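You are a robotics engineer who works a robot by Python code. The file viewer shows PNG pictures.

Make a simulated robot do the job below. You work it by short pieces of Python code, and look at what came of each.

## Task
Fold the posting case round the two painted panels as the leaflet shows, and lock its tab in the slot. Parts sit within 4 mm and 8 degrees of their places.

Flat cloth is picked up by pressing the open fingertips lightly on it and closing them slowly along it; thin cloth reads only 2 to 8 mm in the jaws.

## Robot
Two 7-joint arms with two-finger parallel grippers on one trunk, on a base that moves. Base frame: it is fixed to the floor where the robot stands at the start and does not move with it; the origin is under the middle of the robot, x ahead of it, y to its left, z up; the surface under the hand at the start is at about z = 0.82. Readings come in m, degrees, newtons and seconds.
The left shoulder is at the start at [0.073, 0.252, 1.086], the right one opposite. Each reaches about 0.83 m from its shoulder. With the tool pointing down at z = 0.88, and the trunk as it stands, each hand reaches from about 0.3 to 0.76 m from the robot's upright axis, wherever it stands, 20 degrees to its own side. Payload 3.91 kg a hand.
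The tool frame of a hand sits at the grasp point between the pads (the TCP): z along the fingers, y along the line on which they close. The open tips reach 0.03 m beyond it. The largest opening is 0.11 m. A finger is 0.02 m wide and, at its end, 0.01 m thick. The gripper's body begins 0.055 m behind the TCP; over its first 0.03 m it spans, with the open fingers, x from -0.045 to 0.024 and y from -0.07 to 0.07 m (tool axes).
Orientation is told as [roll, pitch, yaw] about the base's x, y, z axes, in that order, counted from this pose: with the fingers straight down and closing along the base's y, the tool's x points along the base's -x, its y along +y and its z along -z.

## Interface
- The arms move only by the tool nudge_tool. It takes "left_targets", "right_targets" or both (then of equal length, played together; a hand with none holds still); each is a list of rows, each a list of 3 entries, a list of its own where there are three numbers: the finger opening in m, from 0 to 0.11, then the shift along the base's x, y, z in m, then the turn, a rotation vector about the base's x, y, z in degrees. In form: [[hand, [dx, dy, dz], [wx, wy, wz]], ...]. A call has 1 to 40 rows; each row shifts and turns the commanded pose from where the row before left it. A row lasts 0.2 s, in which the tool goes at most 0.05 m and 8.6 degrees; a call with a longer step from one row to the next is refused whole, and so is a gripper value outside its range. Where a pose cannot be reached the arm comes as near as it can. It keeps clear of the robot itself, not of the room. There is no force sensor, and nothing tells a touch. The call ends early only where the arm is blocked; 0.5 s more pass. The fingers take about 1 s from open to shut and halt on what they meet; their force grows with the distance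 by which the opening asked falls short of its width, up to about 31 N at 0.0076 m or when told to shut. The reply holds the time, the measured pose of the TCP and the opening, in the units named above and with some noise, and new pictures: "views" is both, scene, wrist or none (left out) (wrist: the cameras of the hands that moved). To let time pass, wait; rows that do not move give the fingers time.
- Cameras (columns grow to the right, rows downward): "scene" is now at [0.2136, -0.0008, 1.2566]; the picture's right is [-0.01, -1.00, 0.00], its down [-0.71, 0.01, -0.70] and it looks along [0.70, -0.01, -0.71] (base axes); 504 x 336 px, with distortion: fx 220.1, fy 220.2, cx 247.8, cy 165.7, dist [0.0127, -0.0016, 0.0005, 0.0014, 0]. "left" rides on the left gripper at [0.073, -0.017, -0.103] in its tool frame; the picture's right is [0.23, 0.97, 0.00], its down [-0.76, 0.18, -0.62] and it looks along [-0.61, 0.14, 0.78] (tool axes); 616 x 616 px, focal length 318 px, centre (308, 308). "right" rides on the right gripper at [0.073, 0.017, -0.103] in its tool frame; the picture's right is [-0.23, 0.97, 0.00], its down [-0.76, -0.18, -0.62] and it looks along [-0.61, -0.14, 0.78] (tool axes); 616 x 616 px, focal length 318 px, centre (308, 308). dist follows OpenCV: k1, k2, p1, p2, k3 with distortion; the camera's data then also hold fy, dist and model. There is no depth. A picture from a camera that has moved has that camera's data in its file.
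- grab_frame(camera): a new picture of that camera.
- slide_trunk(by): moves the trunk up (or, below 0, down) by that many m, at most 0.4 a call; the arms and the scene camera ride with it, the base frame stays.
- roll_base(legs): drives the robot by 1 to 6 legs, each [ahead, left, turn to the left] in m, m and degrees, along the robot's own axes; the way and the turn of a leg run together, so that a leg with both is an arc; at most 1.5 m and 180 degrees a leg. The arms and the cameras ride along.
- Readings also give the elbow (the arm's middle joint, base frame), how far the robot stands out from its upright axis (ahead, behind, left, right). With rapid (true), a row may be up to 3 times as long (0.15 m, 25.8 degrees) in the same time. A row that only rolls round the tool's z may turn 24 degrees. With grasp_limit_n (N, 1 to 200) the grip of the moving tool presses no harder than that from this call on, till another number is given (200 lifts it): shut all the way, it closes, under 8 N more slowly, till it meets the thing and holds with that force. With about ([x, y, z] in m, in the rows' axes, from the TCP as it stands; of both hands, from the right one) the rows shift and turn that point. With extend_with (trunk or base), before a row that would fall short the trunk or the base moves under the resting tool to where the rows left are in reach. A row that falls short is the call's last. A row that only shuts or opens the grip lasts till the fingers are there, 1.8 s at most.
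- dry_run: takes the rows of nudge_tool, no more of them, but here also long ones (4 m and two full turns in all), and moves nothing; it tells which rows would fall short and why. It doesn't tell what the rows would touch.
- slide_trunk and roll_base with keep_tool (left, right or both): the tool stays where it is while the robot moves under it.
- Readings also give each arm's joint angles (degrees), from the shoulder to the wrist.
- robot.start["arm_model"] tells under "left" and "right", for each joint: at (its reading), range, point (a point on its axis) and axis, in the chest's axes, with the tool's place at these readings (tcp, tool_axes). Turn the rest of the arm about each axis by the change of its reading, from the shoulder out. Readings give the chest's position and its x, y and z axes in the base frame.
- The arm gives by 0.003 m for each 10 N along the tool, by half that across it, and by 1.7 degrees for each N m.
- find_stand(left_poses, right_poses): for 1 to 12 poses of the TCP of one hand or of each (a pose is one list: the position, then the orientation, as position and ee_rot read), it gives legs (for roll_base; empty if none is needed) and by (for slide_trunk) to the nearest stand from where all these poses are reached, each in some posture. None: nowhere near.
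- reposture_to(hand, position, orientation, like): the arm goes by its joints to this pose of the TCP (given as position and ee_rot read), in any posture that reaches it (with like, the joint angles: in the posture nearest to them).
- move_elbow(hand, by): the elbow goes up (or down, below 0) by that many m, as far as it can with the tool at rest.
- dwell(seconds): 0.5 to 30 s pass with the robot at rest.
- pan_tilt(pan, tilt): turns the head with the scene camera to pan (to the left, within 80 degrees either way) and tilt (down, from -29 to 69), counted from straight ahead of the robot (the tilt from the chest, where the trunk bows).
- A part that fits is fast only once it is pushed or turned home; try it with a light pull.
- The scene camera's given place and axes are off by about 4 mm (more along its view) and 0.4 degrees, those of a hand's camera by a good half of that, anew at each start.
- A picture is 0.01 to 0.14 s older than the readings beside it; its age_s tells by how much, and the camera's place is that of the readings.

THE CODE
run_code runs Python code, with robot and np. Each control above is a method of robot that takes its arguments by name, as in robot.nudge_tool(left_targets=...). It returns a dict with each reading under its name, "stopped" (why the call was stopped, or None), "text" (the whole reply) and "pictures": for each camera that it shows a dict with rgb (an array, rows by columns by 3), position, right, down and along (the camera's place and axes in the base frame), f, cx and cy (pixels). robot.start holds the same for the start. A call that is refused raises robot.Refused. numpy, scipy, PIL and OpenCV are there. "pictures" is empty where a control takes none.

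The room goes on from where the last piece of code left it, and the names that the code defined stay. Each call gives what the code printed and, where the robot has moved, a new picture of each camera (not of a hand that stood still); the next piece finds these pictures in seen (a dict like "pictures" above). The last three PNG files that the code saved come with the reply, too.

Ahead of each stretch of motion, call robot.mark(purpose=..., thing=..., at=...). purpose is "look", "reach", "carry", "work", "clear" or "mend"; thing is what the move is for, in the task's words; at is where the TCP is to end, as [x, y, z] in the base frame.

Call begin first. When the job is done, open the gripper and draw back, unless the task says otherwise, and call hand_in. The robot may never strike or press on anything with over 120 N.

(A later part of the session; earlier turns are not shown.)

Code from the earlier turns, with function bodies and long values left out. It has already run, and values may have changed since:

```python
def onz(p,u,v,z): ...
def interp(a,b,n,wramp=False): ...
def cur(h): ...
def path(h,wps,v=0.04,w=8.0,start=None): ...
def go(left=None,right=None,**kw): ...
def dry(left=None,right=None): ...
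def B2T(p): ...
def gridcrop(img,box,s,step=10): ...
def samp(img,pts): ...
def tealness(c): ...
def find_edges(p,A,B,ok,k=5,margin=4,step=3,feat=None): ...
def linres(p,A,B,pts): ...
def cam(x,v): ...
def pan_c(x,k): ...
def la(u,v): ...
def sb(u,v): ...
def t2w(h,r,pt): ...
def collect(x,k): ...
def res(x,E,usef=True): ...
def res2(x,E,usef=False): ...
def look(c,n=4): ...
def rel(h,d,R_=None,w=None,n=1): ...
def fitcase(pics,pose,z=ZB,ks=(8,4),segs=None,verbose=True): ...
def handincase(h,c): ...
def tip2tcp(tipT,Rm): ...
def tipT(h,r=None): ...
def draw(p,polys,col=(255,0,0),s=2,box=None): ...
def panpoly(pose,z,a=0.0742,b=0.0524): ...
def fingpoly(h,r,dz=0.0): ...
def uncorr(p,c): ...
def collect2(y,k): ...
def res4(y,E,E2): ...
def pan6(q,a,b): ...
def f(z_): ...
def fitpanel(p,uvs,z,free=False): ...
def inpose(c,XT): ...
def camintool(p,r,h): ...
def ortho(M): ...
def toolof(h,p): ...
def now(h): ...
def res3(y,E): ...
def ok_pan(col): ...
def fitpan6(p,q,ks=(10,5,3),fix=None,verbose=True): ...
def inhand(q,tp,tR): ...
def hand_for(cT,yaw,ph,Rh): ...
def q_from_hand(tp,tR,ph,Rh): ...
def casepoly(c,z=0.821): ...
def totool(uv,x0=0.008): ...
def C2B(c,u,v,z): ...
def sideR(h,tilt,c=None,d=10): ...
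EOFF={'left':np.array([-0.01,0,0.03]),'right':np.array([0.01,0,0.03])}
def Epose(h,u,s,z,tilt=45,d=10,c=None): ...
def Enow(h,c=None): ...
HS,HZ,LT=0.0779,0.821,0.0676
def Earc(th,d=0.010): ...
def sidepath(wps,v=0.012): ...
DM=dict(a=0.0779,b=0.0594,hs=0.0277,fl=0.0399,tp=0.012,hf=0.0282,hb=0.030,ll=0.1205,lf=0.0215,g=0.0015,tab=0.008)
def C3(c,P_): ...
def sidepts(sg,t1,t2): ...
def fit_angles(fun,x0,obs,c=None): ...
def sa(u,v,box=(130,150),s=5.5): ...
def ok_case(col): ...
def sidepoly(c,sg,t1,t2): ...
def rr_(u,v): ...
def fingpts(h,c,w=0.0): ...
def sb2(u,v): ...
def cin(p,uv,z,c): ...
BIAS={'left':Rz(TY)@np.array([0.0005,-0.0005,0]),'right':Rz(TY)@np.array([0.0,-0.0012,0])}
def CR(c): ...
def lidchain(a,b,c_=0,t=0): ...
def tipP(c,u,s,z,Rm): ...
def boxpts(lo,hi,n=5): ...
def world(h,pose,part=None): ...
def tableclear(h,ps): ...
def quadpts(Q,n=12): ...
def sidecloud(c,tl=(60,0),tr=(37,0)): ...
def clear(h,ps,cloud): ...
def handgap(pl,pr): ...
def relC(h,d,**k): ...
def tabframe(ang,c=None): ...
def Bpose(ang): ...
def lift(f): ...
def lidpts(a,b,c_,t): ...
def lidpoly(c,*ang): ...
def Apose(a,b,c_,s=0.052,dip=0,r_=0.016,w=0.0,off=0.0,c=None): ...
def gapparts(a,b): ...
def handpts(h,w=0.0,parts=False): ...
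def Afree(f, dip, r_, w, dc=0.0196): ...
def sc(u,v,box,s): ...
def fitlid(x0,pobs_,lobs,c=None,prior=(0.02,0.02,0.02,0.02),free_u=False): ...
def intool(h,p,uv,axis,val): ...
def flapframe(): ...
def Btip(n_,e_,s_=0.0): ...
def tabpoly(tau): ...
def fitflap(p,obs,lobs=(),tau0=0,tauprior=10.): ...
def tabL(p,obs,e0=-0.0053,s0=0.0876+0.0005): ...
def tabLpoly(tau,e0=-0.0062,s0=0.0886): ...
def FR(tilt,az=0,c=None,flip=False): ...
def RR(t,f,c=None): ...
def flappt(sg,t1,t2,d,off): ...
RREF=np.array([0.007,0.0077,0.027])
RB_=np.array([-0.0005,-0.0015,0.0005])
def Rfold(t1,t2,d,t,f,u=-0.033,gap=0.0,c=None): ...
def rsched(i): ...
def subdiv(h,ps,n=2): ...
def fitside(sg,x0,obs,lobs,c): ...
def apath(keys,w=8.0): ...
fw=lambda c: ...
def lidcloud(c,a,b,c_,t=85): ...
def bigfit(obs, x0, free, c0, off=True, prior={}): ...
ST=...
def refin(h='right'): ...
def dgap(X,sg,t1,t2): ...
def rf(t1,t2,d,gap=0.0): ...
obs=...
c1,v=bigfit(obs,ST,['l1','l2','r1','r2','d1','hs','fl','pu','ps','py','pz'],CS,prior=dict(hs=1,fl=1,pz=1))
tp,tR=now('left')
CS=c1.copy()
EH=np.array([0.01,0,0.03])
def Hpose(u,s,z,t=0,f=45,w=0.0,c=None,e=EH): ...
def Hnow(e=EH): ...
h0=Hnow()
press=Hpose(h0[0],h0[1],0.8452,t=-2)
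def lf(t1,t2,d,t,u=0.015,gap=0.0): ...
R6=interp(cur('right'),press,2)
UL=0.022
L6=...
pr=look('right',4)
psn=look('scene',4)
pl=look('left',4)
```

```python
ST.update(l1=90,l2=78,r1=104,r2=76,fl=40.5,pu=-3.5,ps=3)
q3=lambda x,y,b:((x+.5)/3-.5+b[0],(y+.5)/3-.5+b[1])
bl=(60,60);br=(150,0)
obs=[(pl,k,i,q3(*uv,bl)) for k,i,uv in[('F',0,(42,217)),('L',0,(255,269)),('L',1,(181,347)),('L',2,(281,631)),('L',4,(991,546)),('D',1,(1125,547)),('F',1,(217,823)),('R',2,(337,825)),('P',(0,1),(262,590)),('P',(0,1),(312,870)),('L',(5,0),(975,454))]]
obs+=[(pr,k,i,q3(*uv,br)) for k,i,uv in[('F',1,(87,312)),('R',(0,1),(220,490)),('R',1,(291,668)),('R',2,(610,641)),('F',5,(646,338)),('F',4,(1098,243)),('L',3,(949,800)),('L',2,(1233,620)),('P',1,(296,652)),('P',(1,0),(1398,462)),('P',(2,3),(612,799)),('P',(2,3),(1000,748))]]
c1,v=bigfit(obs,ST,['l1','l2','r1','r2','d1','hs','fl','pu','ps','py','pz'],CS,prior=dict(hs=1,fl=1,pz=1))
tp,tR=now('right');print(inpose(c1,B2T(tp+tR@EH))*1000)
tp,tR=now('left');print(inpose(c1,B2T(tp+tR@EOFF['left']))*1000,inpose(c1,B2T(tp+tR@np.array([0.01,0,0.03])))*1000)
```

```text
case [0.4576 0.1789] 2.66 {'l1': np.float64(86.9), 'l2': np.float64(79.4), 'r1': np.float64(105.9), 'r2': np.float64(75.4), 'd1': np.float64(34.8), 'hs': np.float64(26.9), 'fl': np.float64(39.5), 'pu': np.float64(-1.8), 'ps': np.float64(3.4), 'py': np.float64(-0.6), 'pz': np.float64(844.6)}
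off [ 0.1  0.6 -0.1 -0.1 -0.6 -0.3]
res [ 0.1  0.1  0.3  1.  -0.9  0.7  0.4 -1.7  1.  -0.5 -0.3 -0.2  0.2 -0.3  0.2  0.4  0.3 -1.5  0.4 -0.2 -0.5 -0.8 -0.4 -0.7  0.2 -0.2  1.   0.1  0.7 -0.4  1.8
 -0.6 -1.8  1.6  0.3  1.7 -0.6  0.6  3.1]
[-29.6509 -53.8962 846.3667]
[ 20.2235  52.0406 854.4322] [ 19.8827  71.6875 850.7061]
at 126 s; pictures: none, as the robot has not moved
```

```python
CS=c1.copy();yc=np.degrees(CS[2]);DM['hs']=0.0265;DM['fl']=0.040
h0=Hnow();pL,RL,_=cur('left');e0=inpose(CS,B2T(pL+BIAS['left']+RL@EOFF['left']));print(h0*1000,e0*1000,dgap(e0,1,86.9,79.4))
dR=h0[1]+0.0707
def rh(t1,up_): 
    s,z=flappt(-1,t1,0,0,0);return Hpose(h0[0],s+dR,z+0.00075+up_,t=-2)
dL=dgap(e0,1,86.9,79.4)[0]/1000;gL=dgap(e0,1,86.9,79.4)[1]/1000-0.00075
def lh(t1,ph,t=8): return lf(t1,ph-t1,dL,t,e0[0],gap=gL)
def lp(t1,dz,t=8):
    s,z=flappt(1,t1,0,0,0);return Epose('left',e0[0],s-dL,z+0.00075+0.02*np.sin(np.radians(t))+gL+dz,t,0)
R7=[rh(106,0.0015),rh(98,0.002),rh(89,0.002),rh(80,0.002),rh(71,0.002),rh(71,0.002),rh(78,0.002),rh(85,0.002),rh(90,0.002),rh(91,0.002),rh(91,0.002)]
L7=[lh(87,167),lh(82,168),lh(76,168),lh(69,168),lh(62,168),lh(62,168),lh(72,170),lp(82,0.0005),lp(90,-0.0005),lp(94,-0.0005),lp(97.5,-0.0005)]
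print(handgap(L7,R7))
robot.mark(purpose='work',thing='side walls and side flaps',at=L7[-1][0].tolist())
r=go(left=L7[:5],right=R7[:5])
pr=look('right',3);pl=look('left',3)
draw(pr,fw(CS)+sidepoly(CS,-1,71,104)+sidepoly(CS,1,62,106),s=3,box=(150,0,616,400)).save('a.png')
draw(pl,fw(CS)+sidepoly(CS,1,62,106)+sidepoly(CS,-1,71,104),s=3,box=(60,60,560,400)).save('c.png')
```

```text
[-31.7636 -51.9038 845.2   ] [ 20.2719  51.6407 854.5299] (np.float64(28.57862225952365), np.float64(0.30892122551341017))
[23. 28. 34. 41. 48. 48. 40. 33. 28. 26. 25.]
left p [0.533  0.0931 0.878 ] err mm [ 2.2 -0.1 -1. ] rot [0.5, -8.2, -105.8] err [-0.3 -0.4  0.1] w 0.0 q [101.8, 30.9, -71.6, 113.4, 79.2, -95.6, -8.8] elb [0.5437, 0.4159, 1.0011]
right p [ 0.429  -0.0281  0.8783] err mm [ 0.2 -2.4  1.7] rot [-2.5, -44.7, -14.0] err [0.3 0.2 0.1] w 0.0001 q [126.9, 16.7, -112.5, 140.7, -138.8, 99.1, -55.7] elb [0.354, -0.272, 1.1123]
t 127.4 stopped None chest [0.1299, 0.1376, 1.098]
at 127 s; pictures: scene, right, left, a.png, c.png
```

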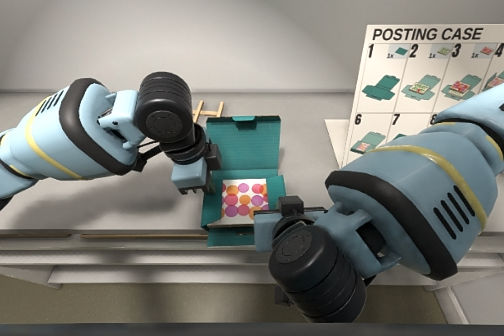

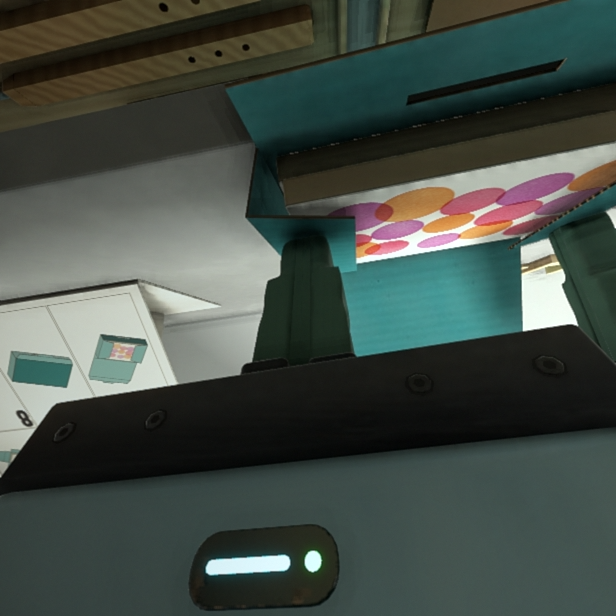

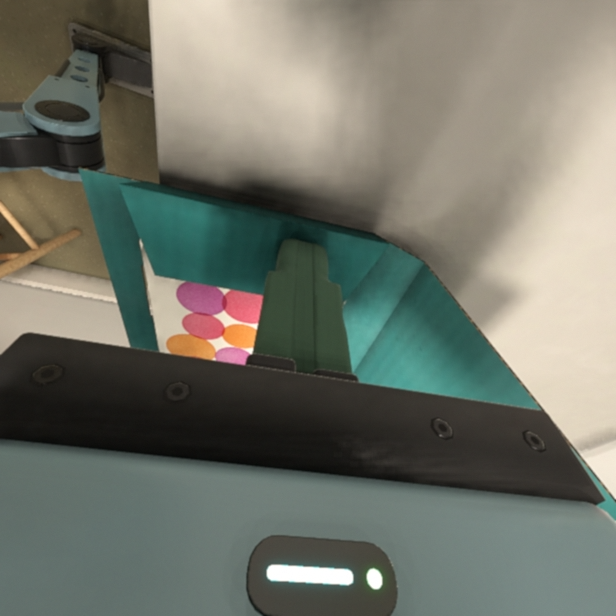

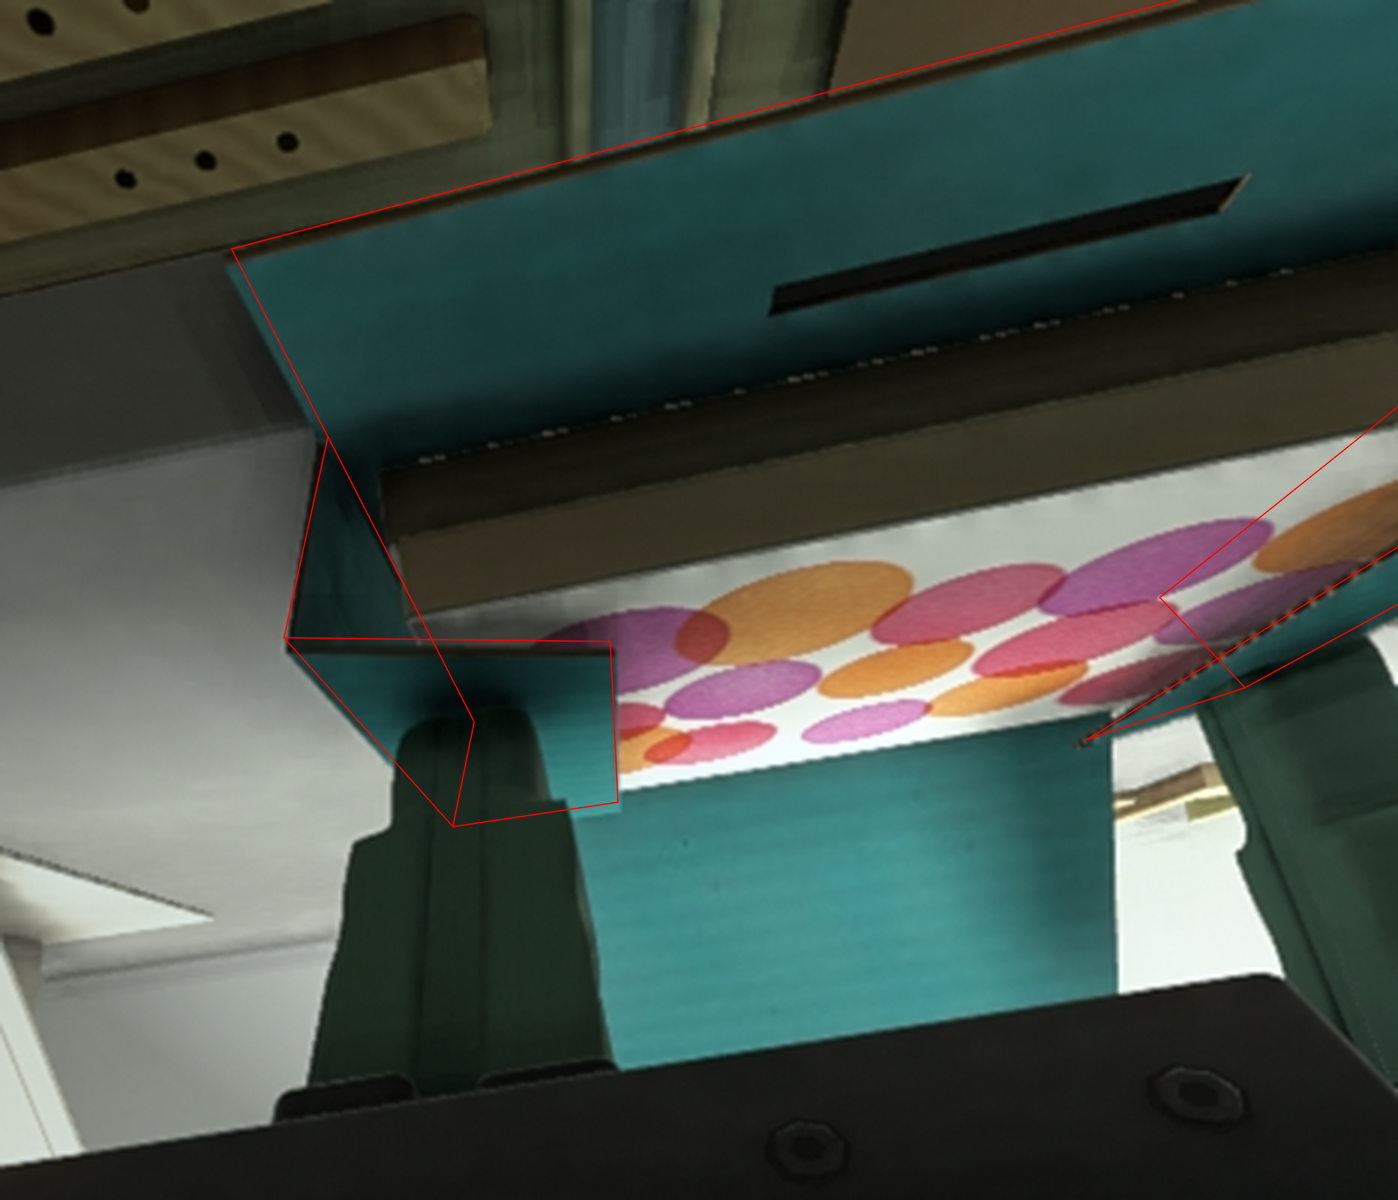

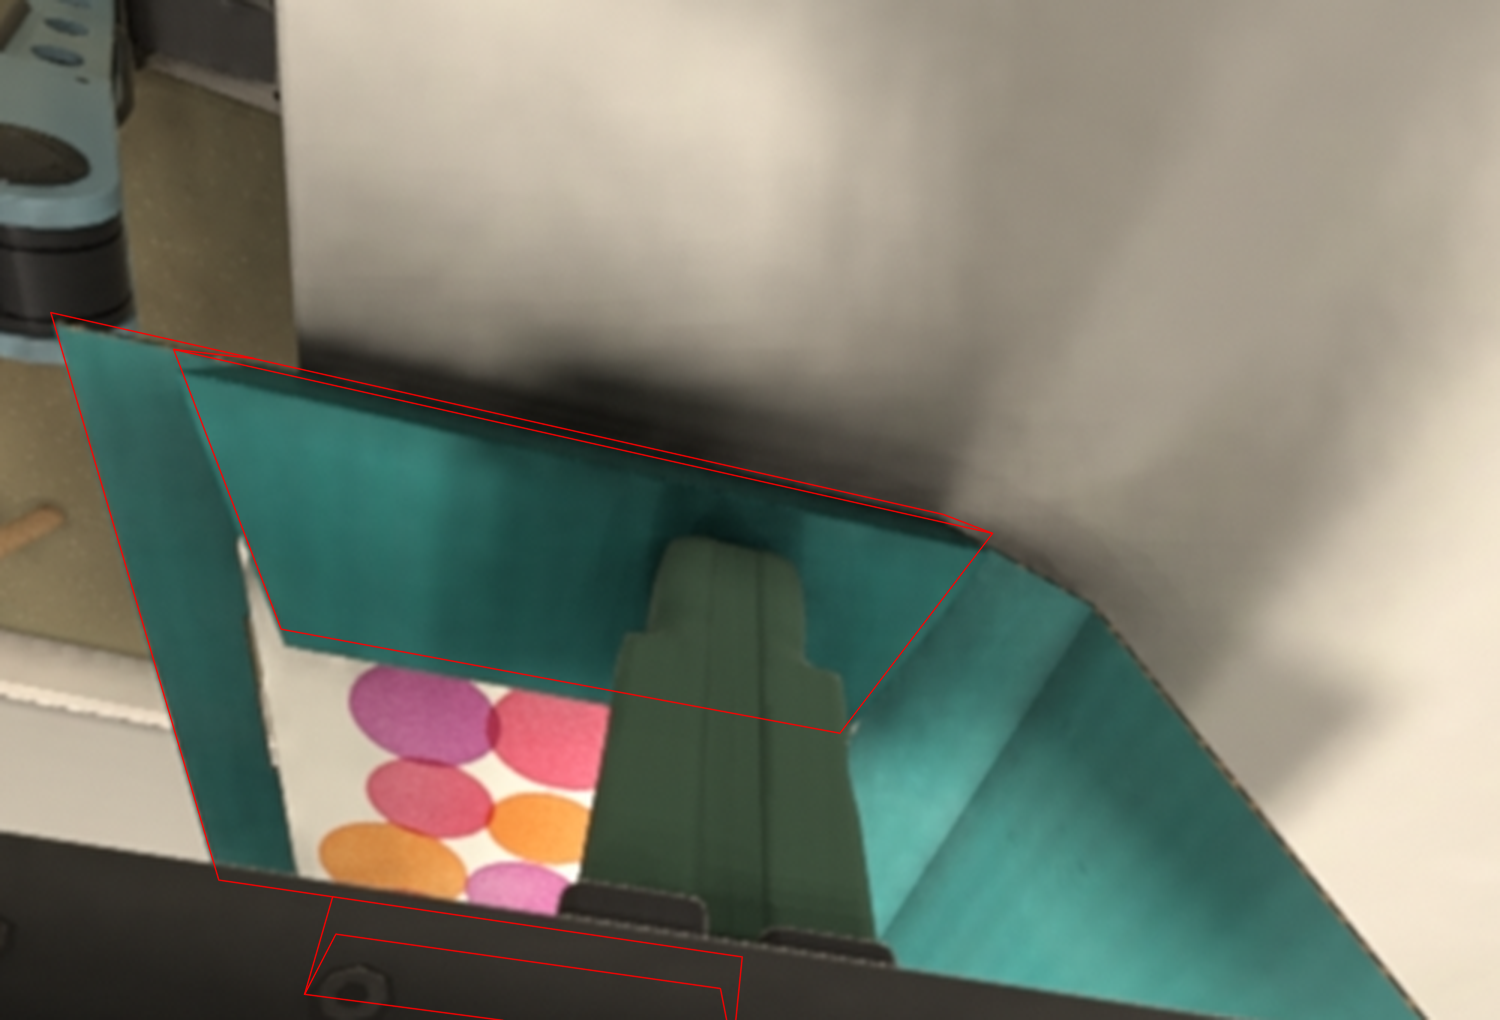

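```python
R8=[rh(78,0.002),rh(85,0.002),rh(90,0.002),rh(90,0.002),rh(90,0.002)]
L8=[lh(72,171),lp(80,0.0008),lp(86,0.0),lp(90,-0.0003),lp(93,-0.0003)]
r=go(left=L8,right=R8)
pr=look('right',4);pl=look('left',4)
draw(pr,fw(CS)+sidepoly(CS,-1,90,85)+sidepoly(CS,1,96,85),s=3,box=(150,0,616,400)).save('a.png')
draw(pl,fw(CS)+sidepoly(CS,1,96,85)+sidepoly(CS,-1,90,85),s=3,box=(60,60,560,400)).save('c.png')
```

```text
left p [0.5287 0.0786 0.879 ] err mm [ 1.9 -0.6  0.4] rot [0.4, -8.3, -105.8] err [-0.4 -0.3  0.1] w 0.0 q [102.1, 28.4, -72.1, 112.1, 78.6, -95.8, -7.8] elb [0.5447, 0.4044, 0.9991]
right p [ 0.4314 -0.0203  0.8798] err mm [ 0.2 -2.9  1.8] rot [-2.5, -44.8, -14.0] err [0.3 0.1 0.1] w 0.0001 q [126.7, 15.1, -111.8, 139.7, -137.9, 99.7, -55.5] elb [0.3606, -0.2646, 1.1118]
t 128.7 stopped None chest [0.1299, 0.1376, 1.098]
at 129 s; pictures: scene, right, left, a.png, c.png
```

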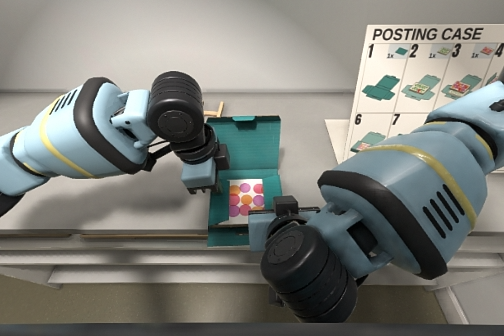

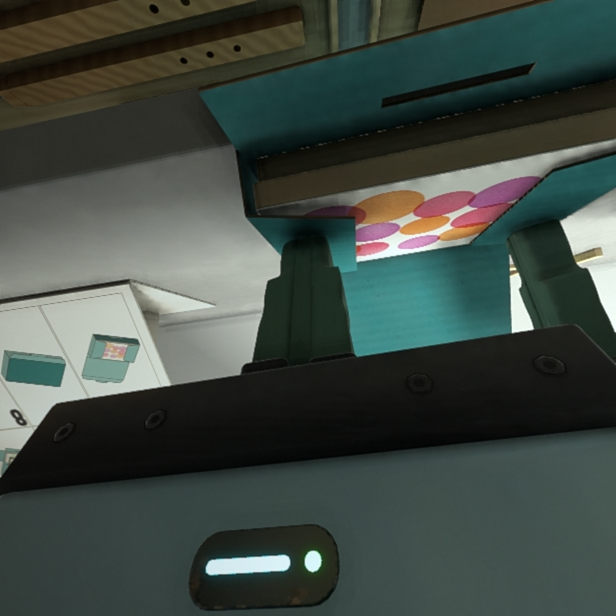

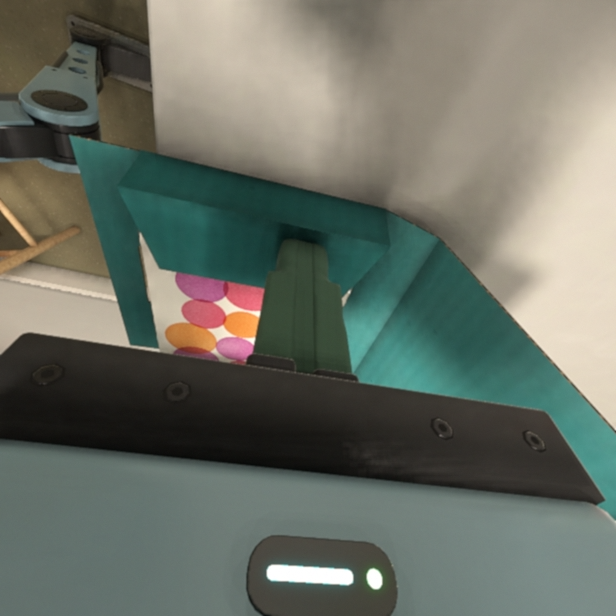

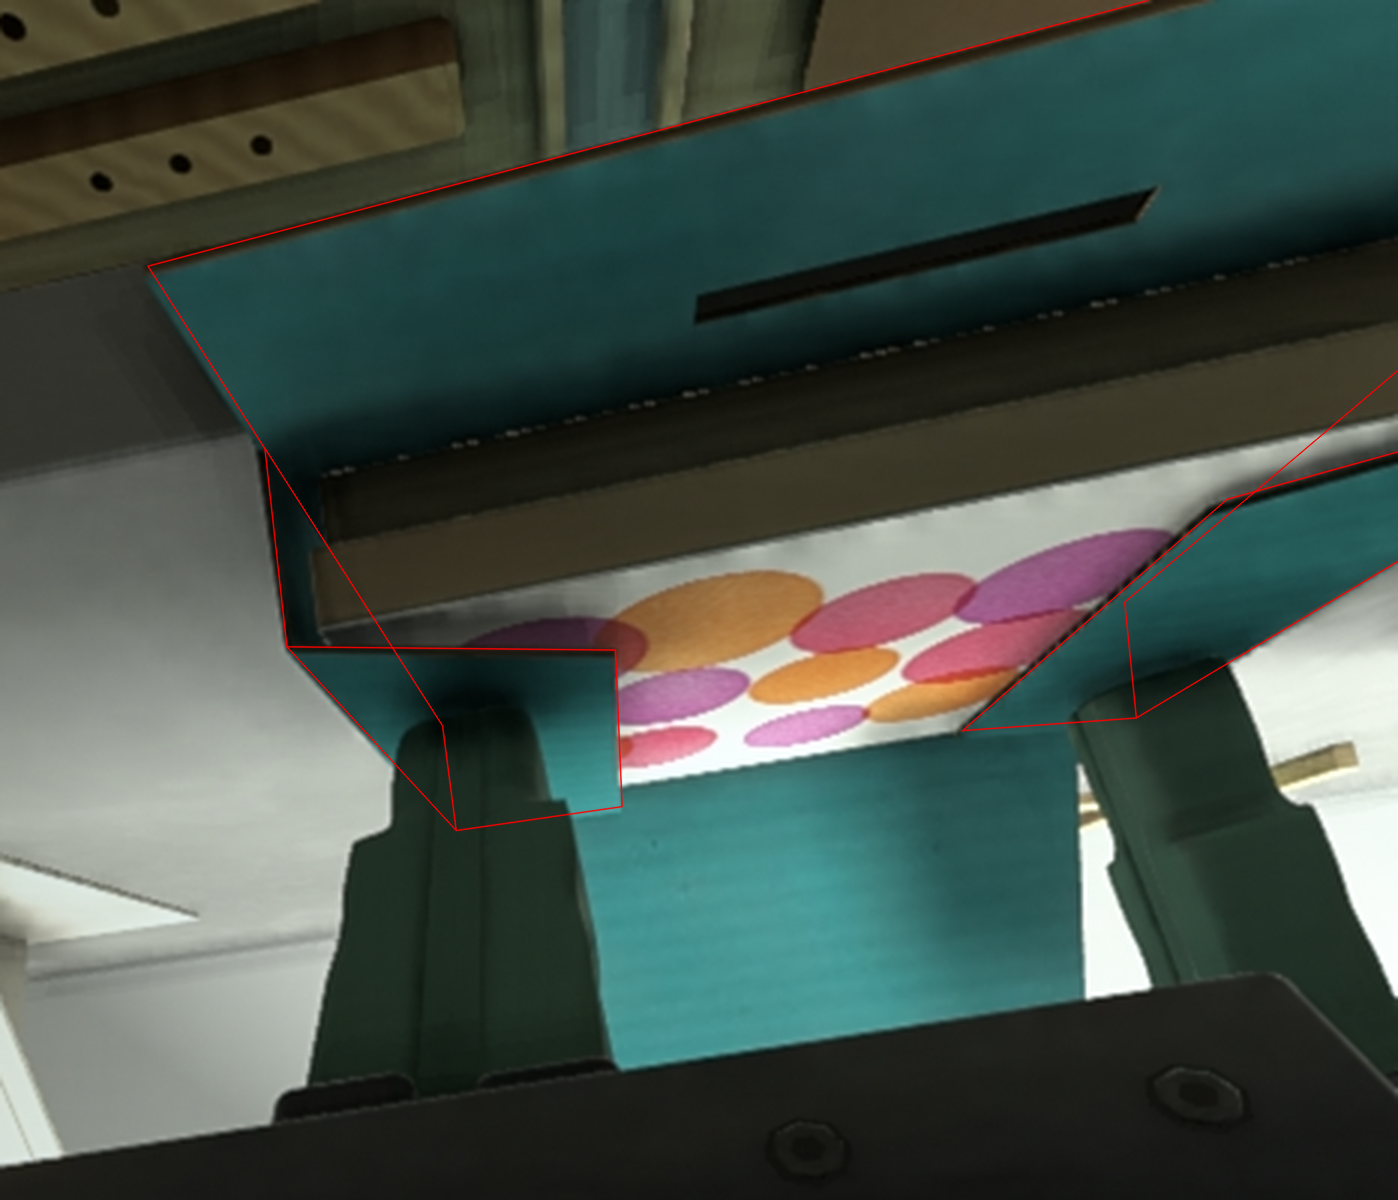

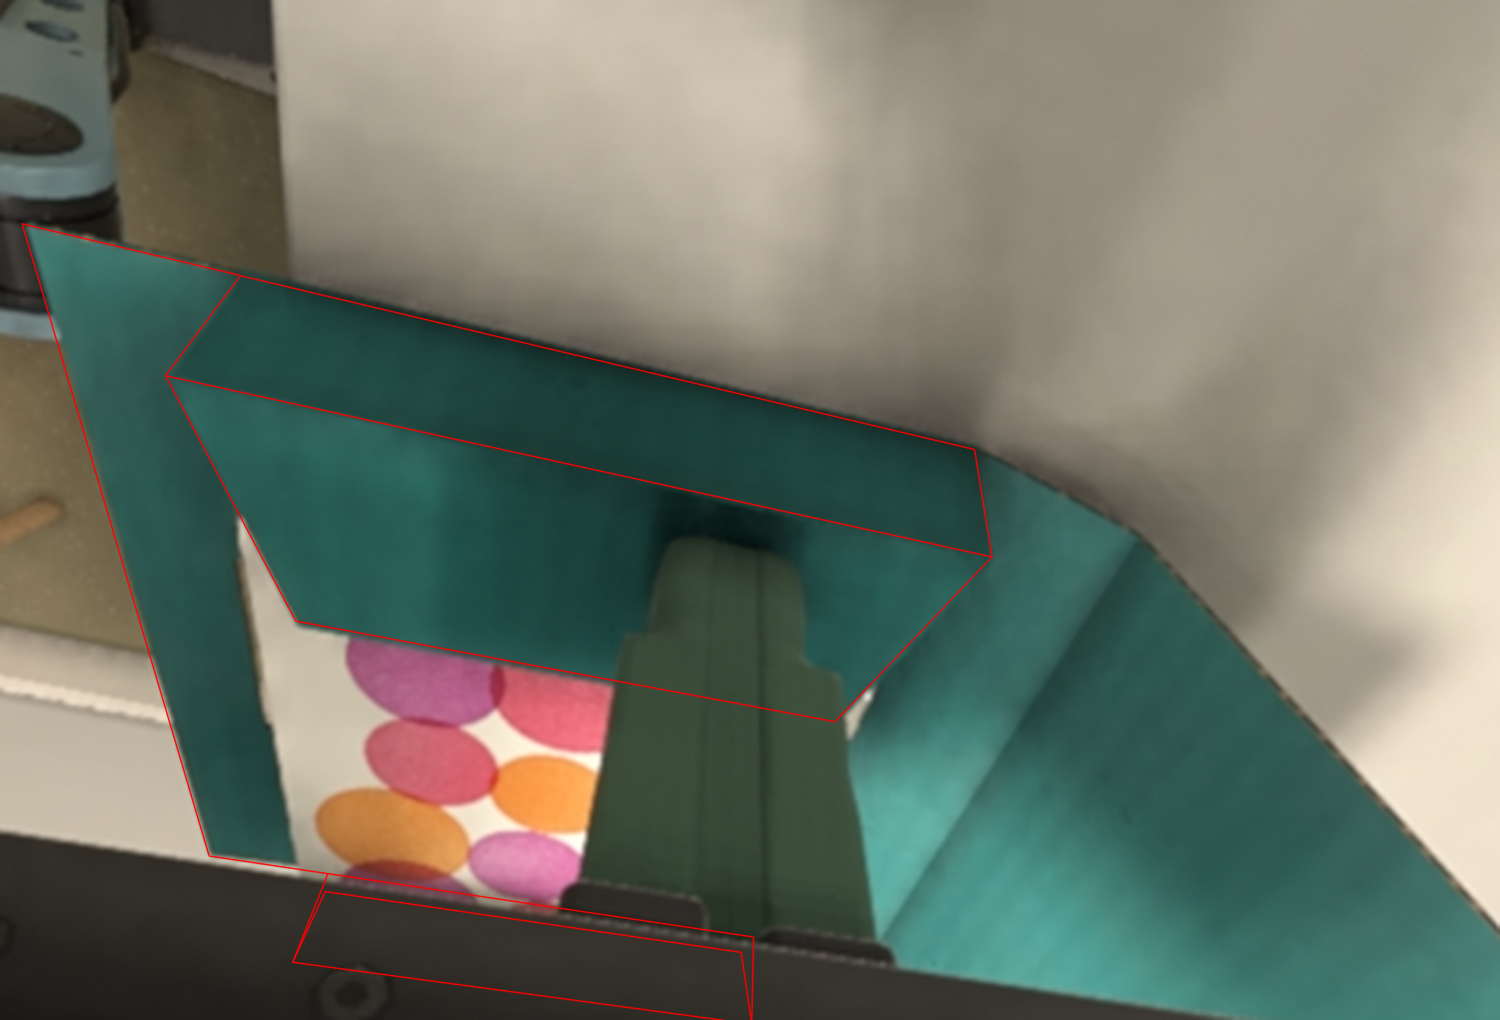

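```python
ST.update(l1=96,l2=85,r1=90,r2=85,fl=40,hs=26.5,pu=-2,ps=0,pz=845.5)
obs=[(pl,k,i,q3(*uv,bl)) for k,i,uv in[('F',0,(27,226)),('L',(0,1),(236,281)),('L',1,(168,377)),('L',2,(297,624)),('L',4,(991,557)),('D',1,(1140,535)),('F',1,(209,853)),('P',(0,1),(241,530)),('P',(0,1),(298,864)),('P',(3,2),(874,692)),('P',(3,2),(851,741)),('L',(5,0),(975,449))]]
obs+=[(pr,k,i,q3(*uv,br)) for k,i,uv in[('F',1,(149,269)),('R',0,(262,452)),('R',1,(288,650)),('R',2,(615,653)),('F',5,(697,292)),('F',4,(1159,184)),('L',3,(962,731)),('L',2,(1221,504)),('P',1,(320,629)),('P',(1,0),(1398,412)),('P',(2,3),(622,785)),('P',(2,3),(955,733))]]
c1,v=bigfit(obs,ST,['l1','l2','r1','r2','d1','hs','fl','pu','ps','py','pz'],CS,prior=dict(hs=1,fl=1,pz=1))
CS=c1.copy();yc=np.degrees(CS[2])
h0=Hnow();print(h0*1000)
W=0.10;n=9
R9=[]
for i in range(1,n+1):
    w_=W*i/n;sr=(h0[1]-0.0053)*(1-i/n)+(-W/2-0.0053)*i/n
    R9.append(Hpose(h0[0],sr+0.0053+w_/2,h0[2]+0.001*min(1,i/2),t=-2*(1-min(1,i/3)),w=w_))
L9=[lp(91,-0.0003),lp(88,-0.0003)]
print(handgap(L9,R9),gapparts(L9[-1],R9[-1]));_=dry(left=L9,right=R9)
```

```text
case [0.4582 0.1785] 2.74 {'l1': np.float64(95.5), 'l2': np.float64(85.2), 'r1': np.float64(91.1), 'r2': np.float64(83.8), 'd1': np.float64(32.4), 'hs': np.float64(26.9), 'fl': np.float64(39.9), 'pu': np.float64(-1.6), 'ps': np.float64(-0.1), 'py': np.float64(-0.3), 'pz': np.float64(844.6)}
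off [-0.2  0.1 -0.5  0.2 -0.1 -0.4]
res [-0.4 -0.1  1.  -0.3 -0.1 -0.1 -0.7  0.4 -0.1 -0.2 -0.2  0.8  0.7 -0.5 -0.  -0.1 -0.1  0.1 -0.9  0.5  0.2 -0.6  0.2 -0.3 -0.3  0.   1.1  0.2  0.1 -0.6 -0.6
  0.4 -0.2  0.2  0.1  0.3 -1.5  1.   2.1]
[-32.3966 -58.659  850.25  ]
[24. 21. 18. 16. 16. 16. 16. 15. 16.] [(16, 'body', 'body'), (25, 'f', 'f'), (33, 'body', 'f')]
every row is in reach
at 129 s; pictures: scene
```

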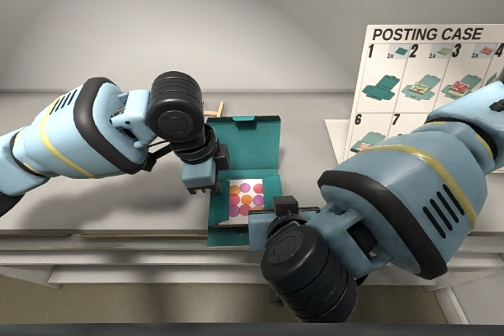

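```python
robot.mark(purpose='work',thing='side flaps',at=R9[-1][0].tolist())
r=go(left=L9,right=R9)
pr=look('right',4);pl=look('left',4)
draw(pr,fw(CS)+sidepoly(CS,-1,90,84)+sidepoly(CS,1,91,89),s=2.5,box=(0,0,616,400)).save('a.png')
draw(pl,fw(CS)+sidepoly(CS,1,91,89)+sidepoly(CS,-1,90,84),s=3,box=(60,60,560,400)).save('c.png')
```

```text
left p [0.5285 0.0805 0.88  ] err mm [ 0.7 -0.5  1.4] rot [0.3, -8.2, -105.9] err [-0.3 -0.2 -0.1] w 0.0 q [102.4, 28.8, -72.7, 111.9, 78.9, -95.2, -8.0] elb [0.5439, 0.4073, 1.0044]
right p [0.4473 0.0355 0.8793] err mm [ 0.5 -2.6  0.3] rot [0.3, -45.2, -16.3] err [ 0.1 -0.3 -0.3] w 0.1001 q [125.6, 5.3, -109.1, 131.7, -135.3, 100.0, -52.9] elb [0.3822, -0.2154, 1.1105]
t 131.6 stopped None chest [0.1301, 0.138, 1.0996]
at 132 s; pictures: scene, right, a.png, c.png
```

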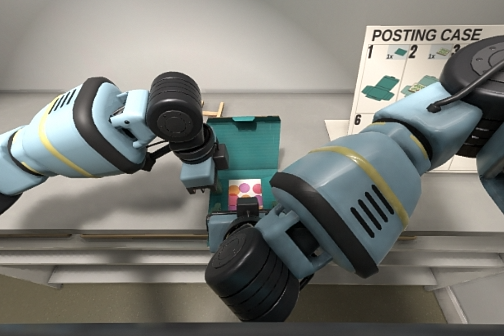

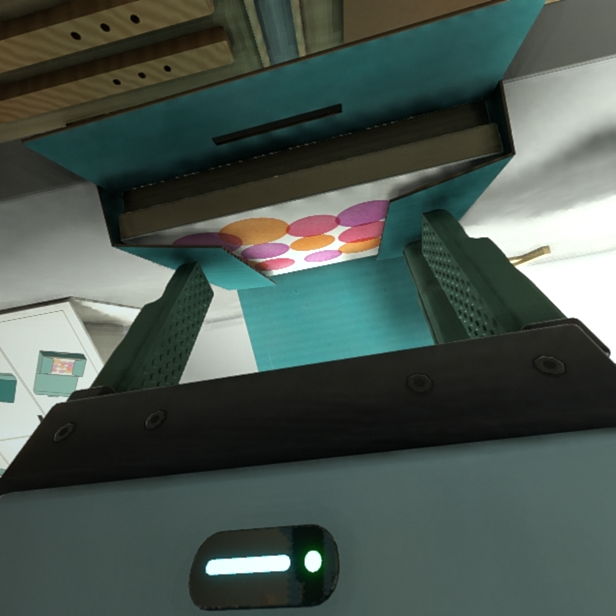

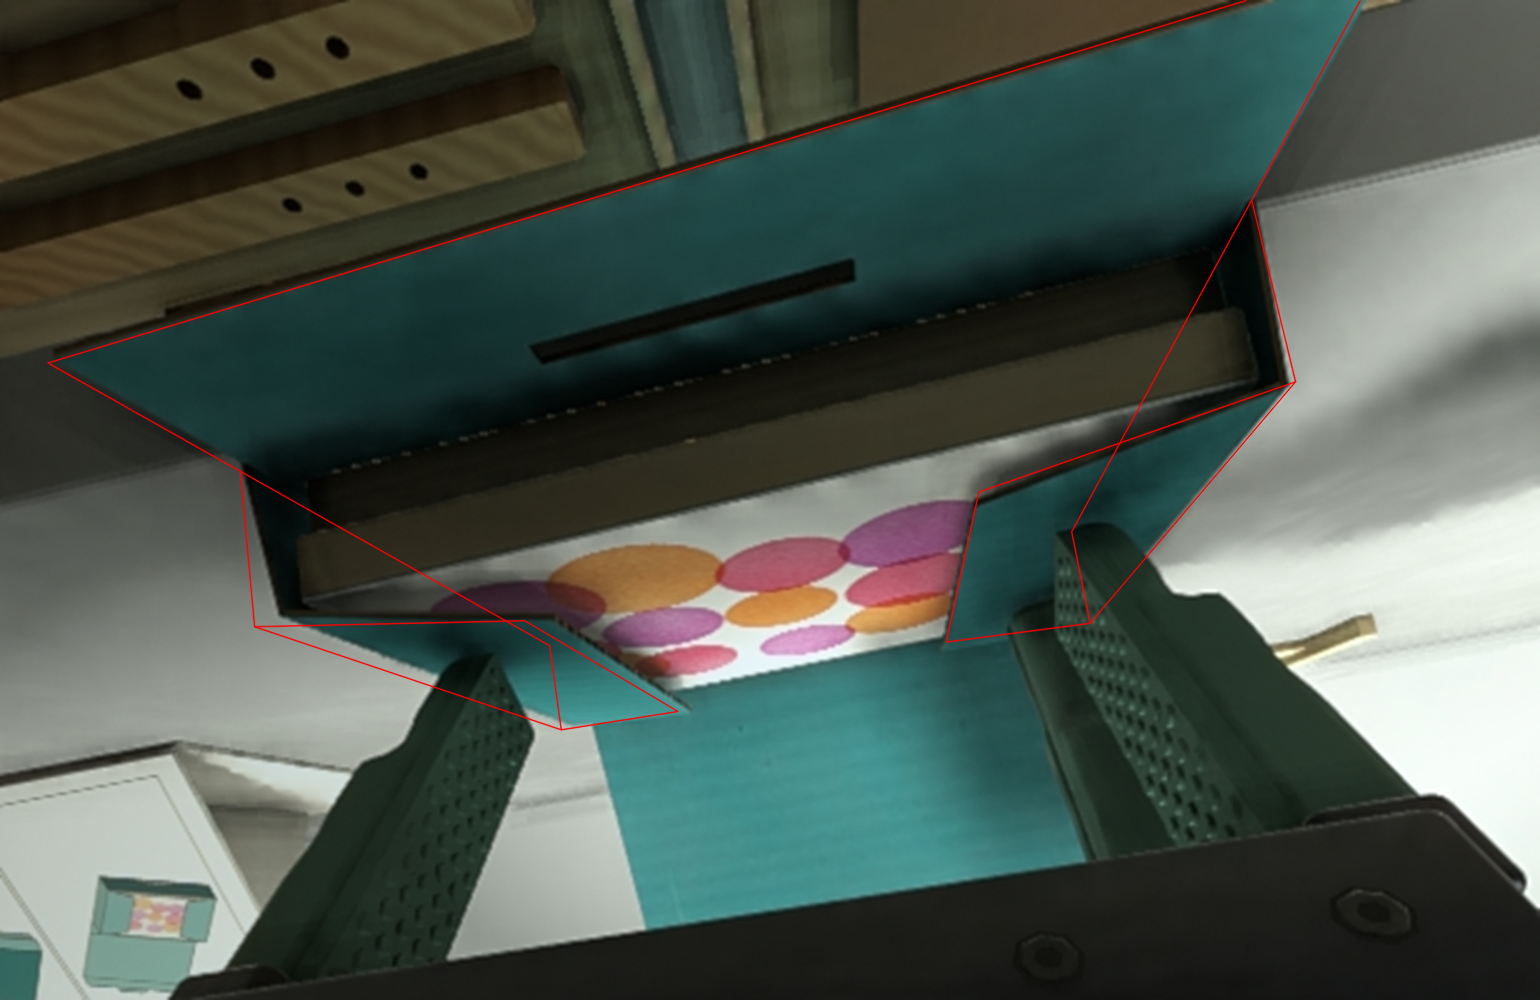

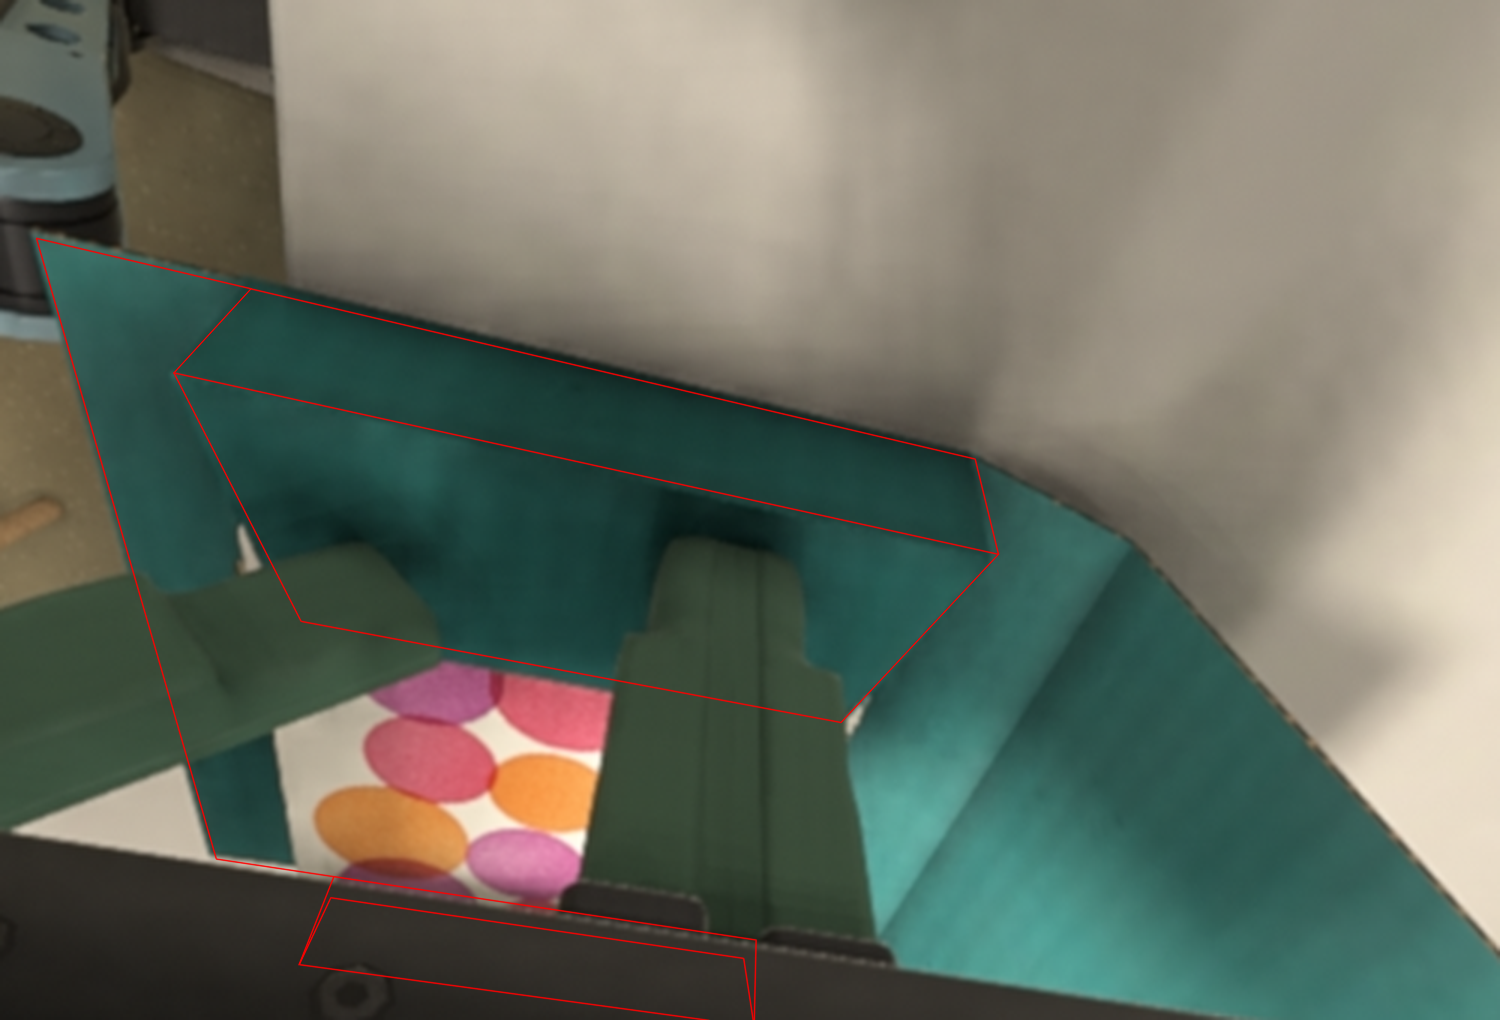

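```python
for uv in[(288,275),(270,0)]: print('L',B2T(onz(pl,*q3(*uv,bl),0.82)).round(4))
for uv in[(0,503),(228,460),(1262,208),(1540,140)]: print('R',B2T(onz(pr,uv[0]/2.5,uv[1]/2.5,0.82)).round(4))
psn=look('scene',4)
gridcrop(psn['rgb'],(150,100,330,260),7,10).save('a.png')
x=fitlid([32,41,44,85],[(psn,2,(201.5,123.3)),(psn,7,(280.5,121)),(pl,1,q3(1130,542,bl))],[(pl,1,2,q3(1500,955,bl))],prior=(0.05,0.05,1,1))
draw(psn,lidpoly(CS,*x),s=7,box=(150,100,330,260)).save('b.png')
```

```text
L [0.4018 0.2567 0.82  ]
L [0.4018 0.2908 0.82  ]
R [0.3999 0.059  0.82  ]
R [0.4024 0.0975 0.82  ]
R [0.4003 0.2571 0.82  ]
R [0.3998 0.2928 0.82  ]
lid [33.9 36.5 44.  85.  -0. ] [ 3.5 -0.6 -0.4 -0.8  2.4  1.3 -0.5]
at 132 s; pictures: a.png, b.png
```

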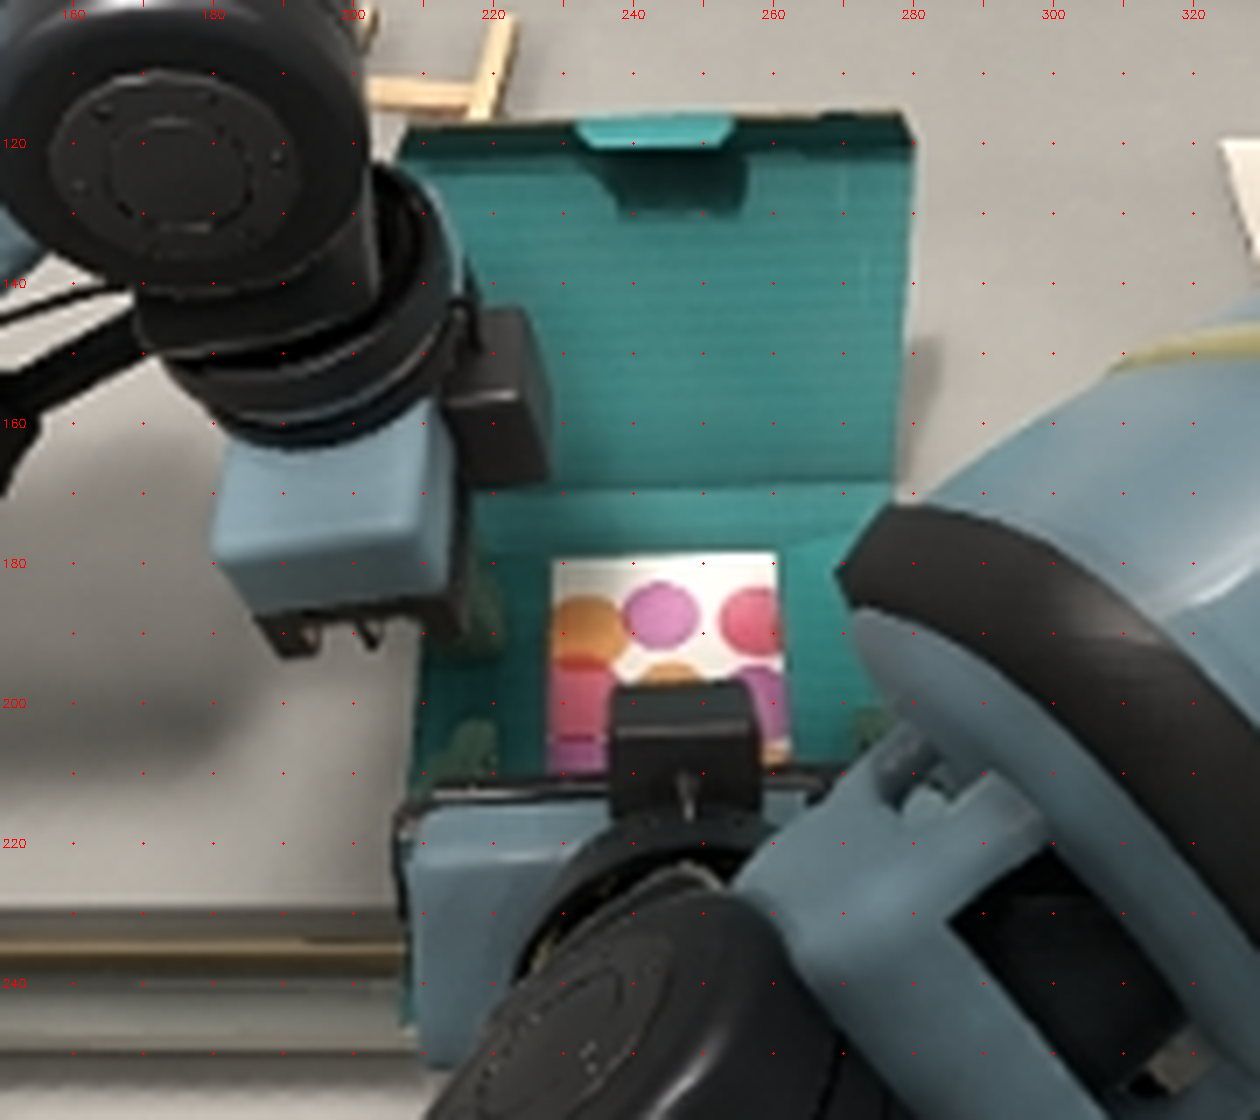

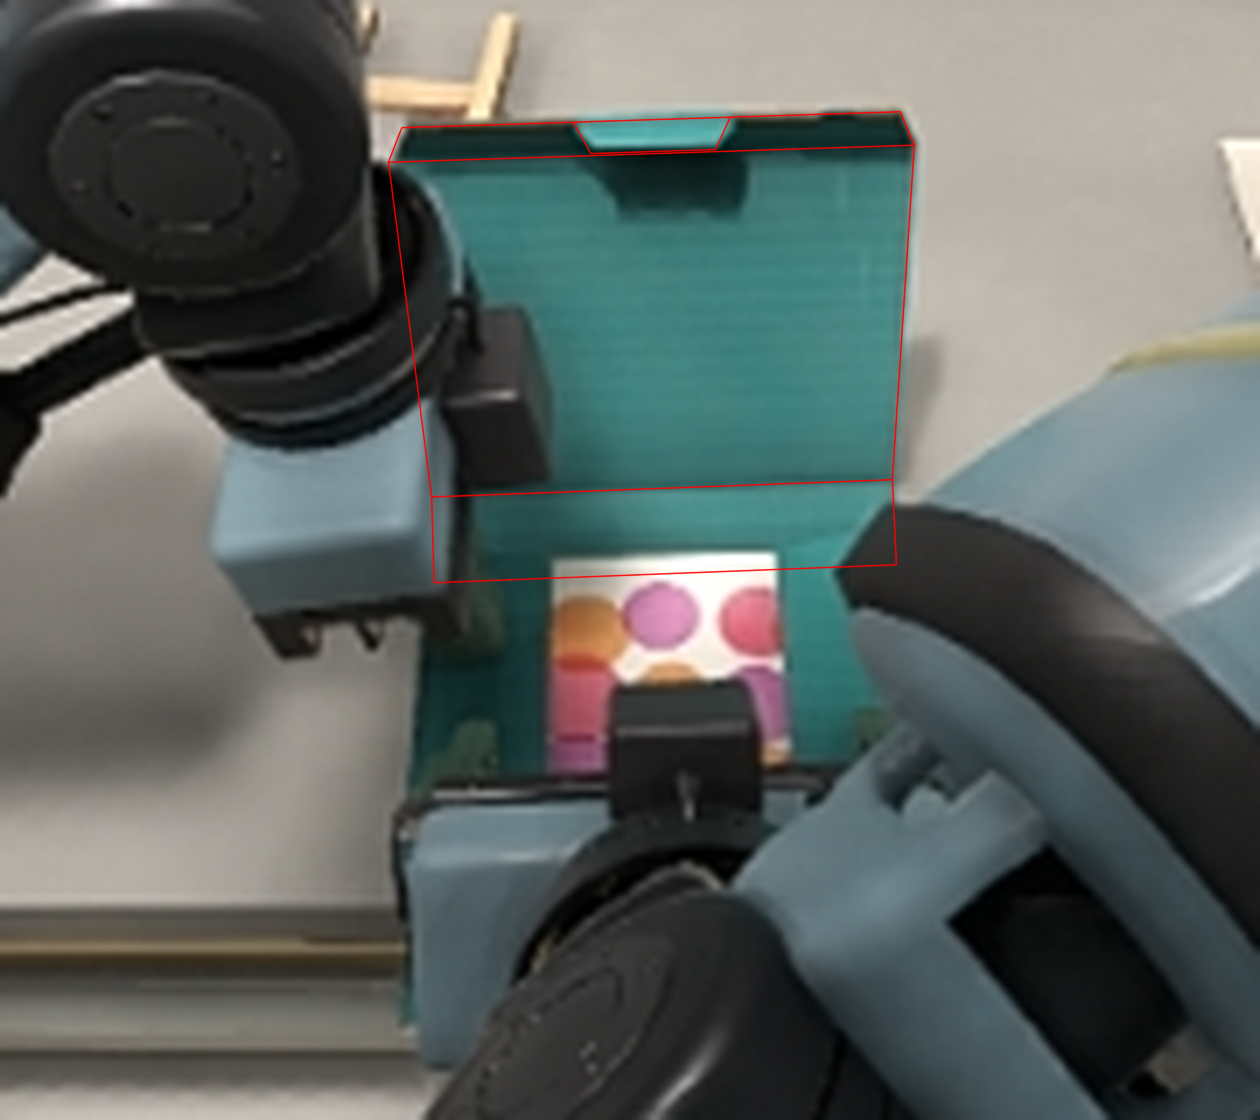

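```python
h0=Hnow();print(h0*1000)
UH=-0.041
R10=[Hpose(-0.0365,h0[1]-0.001,h0[2]-0.0005,0,47,W),Hpose(UH,h0[1]-0.002,h0[2]-0.0015,0,49,W),Hpose(UH,h0[1]-0.002,0.8452,0,50,W)]
XW=np.array([-0.01,0.0107,0.019])
def wl(th,r_=0.021,s=0.0779,gap=0.0,t=45):
    a=np.radians(th);o=0.00075+gap;Rm=sideR('left',t,CS,0)
    return (C3(CS,[-DM['b']-r_*np.cos(a)-o*np.sin(a),s,HZ+r_*np.sin(a)-o*np.cos(a)])[0]-Rm@XW-BIAS['left'],Rm,0.0)
c0=cur('left');up1=(c0[0]+CR(CS)@np.array([0,0.006,0.012]),c0[1],0.0)
m1=Epose('left',-0.02,0.105,0.868,28,0);m2=Epose('left',-0.085,0.100,0.845,42,0)
m3=wl(0,0.022,0.096,0.006);m4=wl(0,0.021,0.0779,0.005)
L10=[up1]+path('left',[m1,m2,m3+(0.025,),m4],start=up1)
ARC=[wl(a) for a in(0,10,21,33,45,57,69,81,92)]
def wallcloud(c,th):
    a=np.radians(th);b,hf,A=DM['b'],DM['hf'],DM['a']
    return quadpts(C3(c,[(-b,A,HZ),(-b,-A,HZ),(-b-hf*np.cos(a),-A,HZ+hf*np.sin(a)),(-b-hf*np.cos(a),A,HZ+hf*np.sin(a))]),50)
print(len(L10),tableclear('left',L10+ARC),clear('left',L10,wallcloud(CS,0)),clear('left',L10,sidecloud(CS,(91,89),(91,89))))
print(handgap(L10+ARC,[R10[-1]]))
_=dry(left=[c0]*3+L10+ARC,right=R10)
```

```text
[-32.3966  -0.     851.25  ]
9 [39. 39. 38. 39. 25. 65. 44. 23. 24. 29. 32. 36. 40. 44. 46. 49. 50. 17.] [78. 68. 62. 61. 43. 33. 17. 18.  5.] [12. 15. 22. 35. 27. 28. 26. 30. 21.]
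[33. 22. 27. 45. 38. 41. 48. 56. 40. 40. 37. 34. 31. 28. 26. 25. 23. 22.]
every row is in reach
at 132 s; pictures: scene
```

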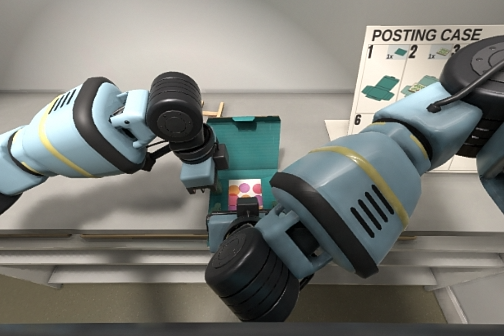

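```python
robot.mark(purpose='work',thing='side flaps',at=R10[-1][0].tolist())
r=go(right=R10)
robot.mark(purpose='reach',thing='front wall',at=m4[0].tolist())
r=go(left=L10)
pr=look('right',4);pl=look('left',4)
draw(pr,fw(CS)+sidepoly(CS,-1,91,89)+sidepoly(CS,1,91,89),s=2.5,box=(0,0,616,400)).save('a.png')
draw(pl,fw(CS)+sidepoly(CS,1,91,89)+sidepoly(CS,-1,90,84),s=3,box=(100,100,600,400)).save('c.png')
```

```text
right p [0.4371 0.0373 0.8753] err mm [ 1.4 -1.8  3.7] rot [-0.1, -50.3, -15.8] err [-0.1 -0.3 -0.1] w 0.1002 q [130.3, -0.2, -115.5, 133.6, -136.7, 101.0, -43.6] elb [0.3895, -0.1839, 1.1329]
t 132.7 stopped None chest [0.1298, 0.1386, 1.0972]
left p [0.4296 0.1423 0.8203] err mm [-0.3 -1.7 -1.3] rot [0.6, -44.8, -106.1] err [ 0.1 -0.5  0.1] w 0.0 q [69.6, 57.2, -63.8, 136.7, 72.6, -52.3, -19.8] elb [0.4389, 0.5787, 0.9396]
t 135.0 stopped None chest [0.1294, 0.1363, 1.1008]
at 135 s; pictures: scene, right, left, a.png, c.png
```

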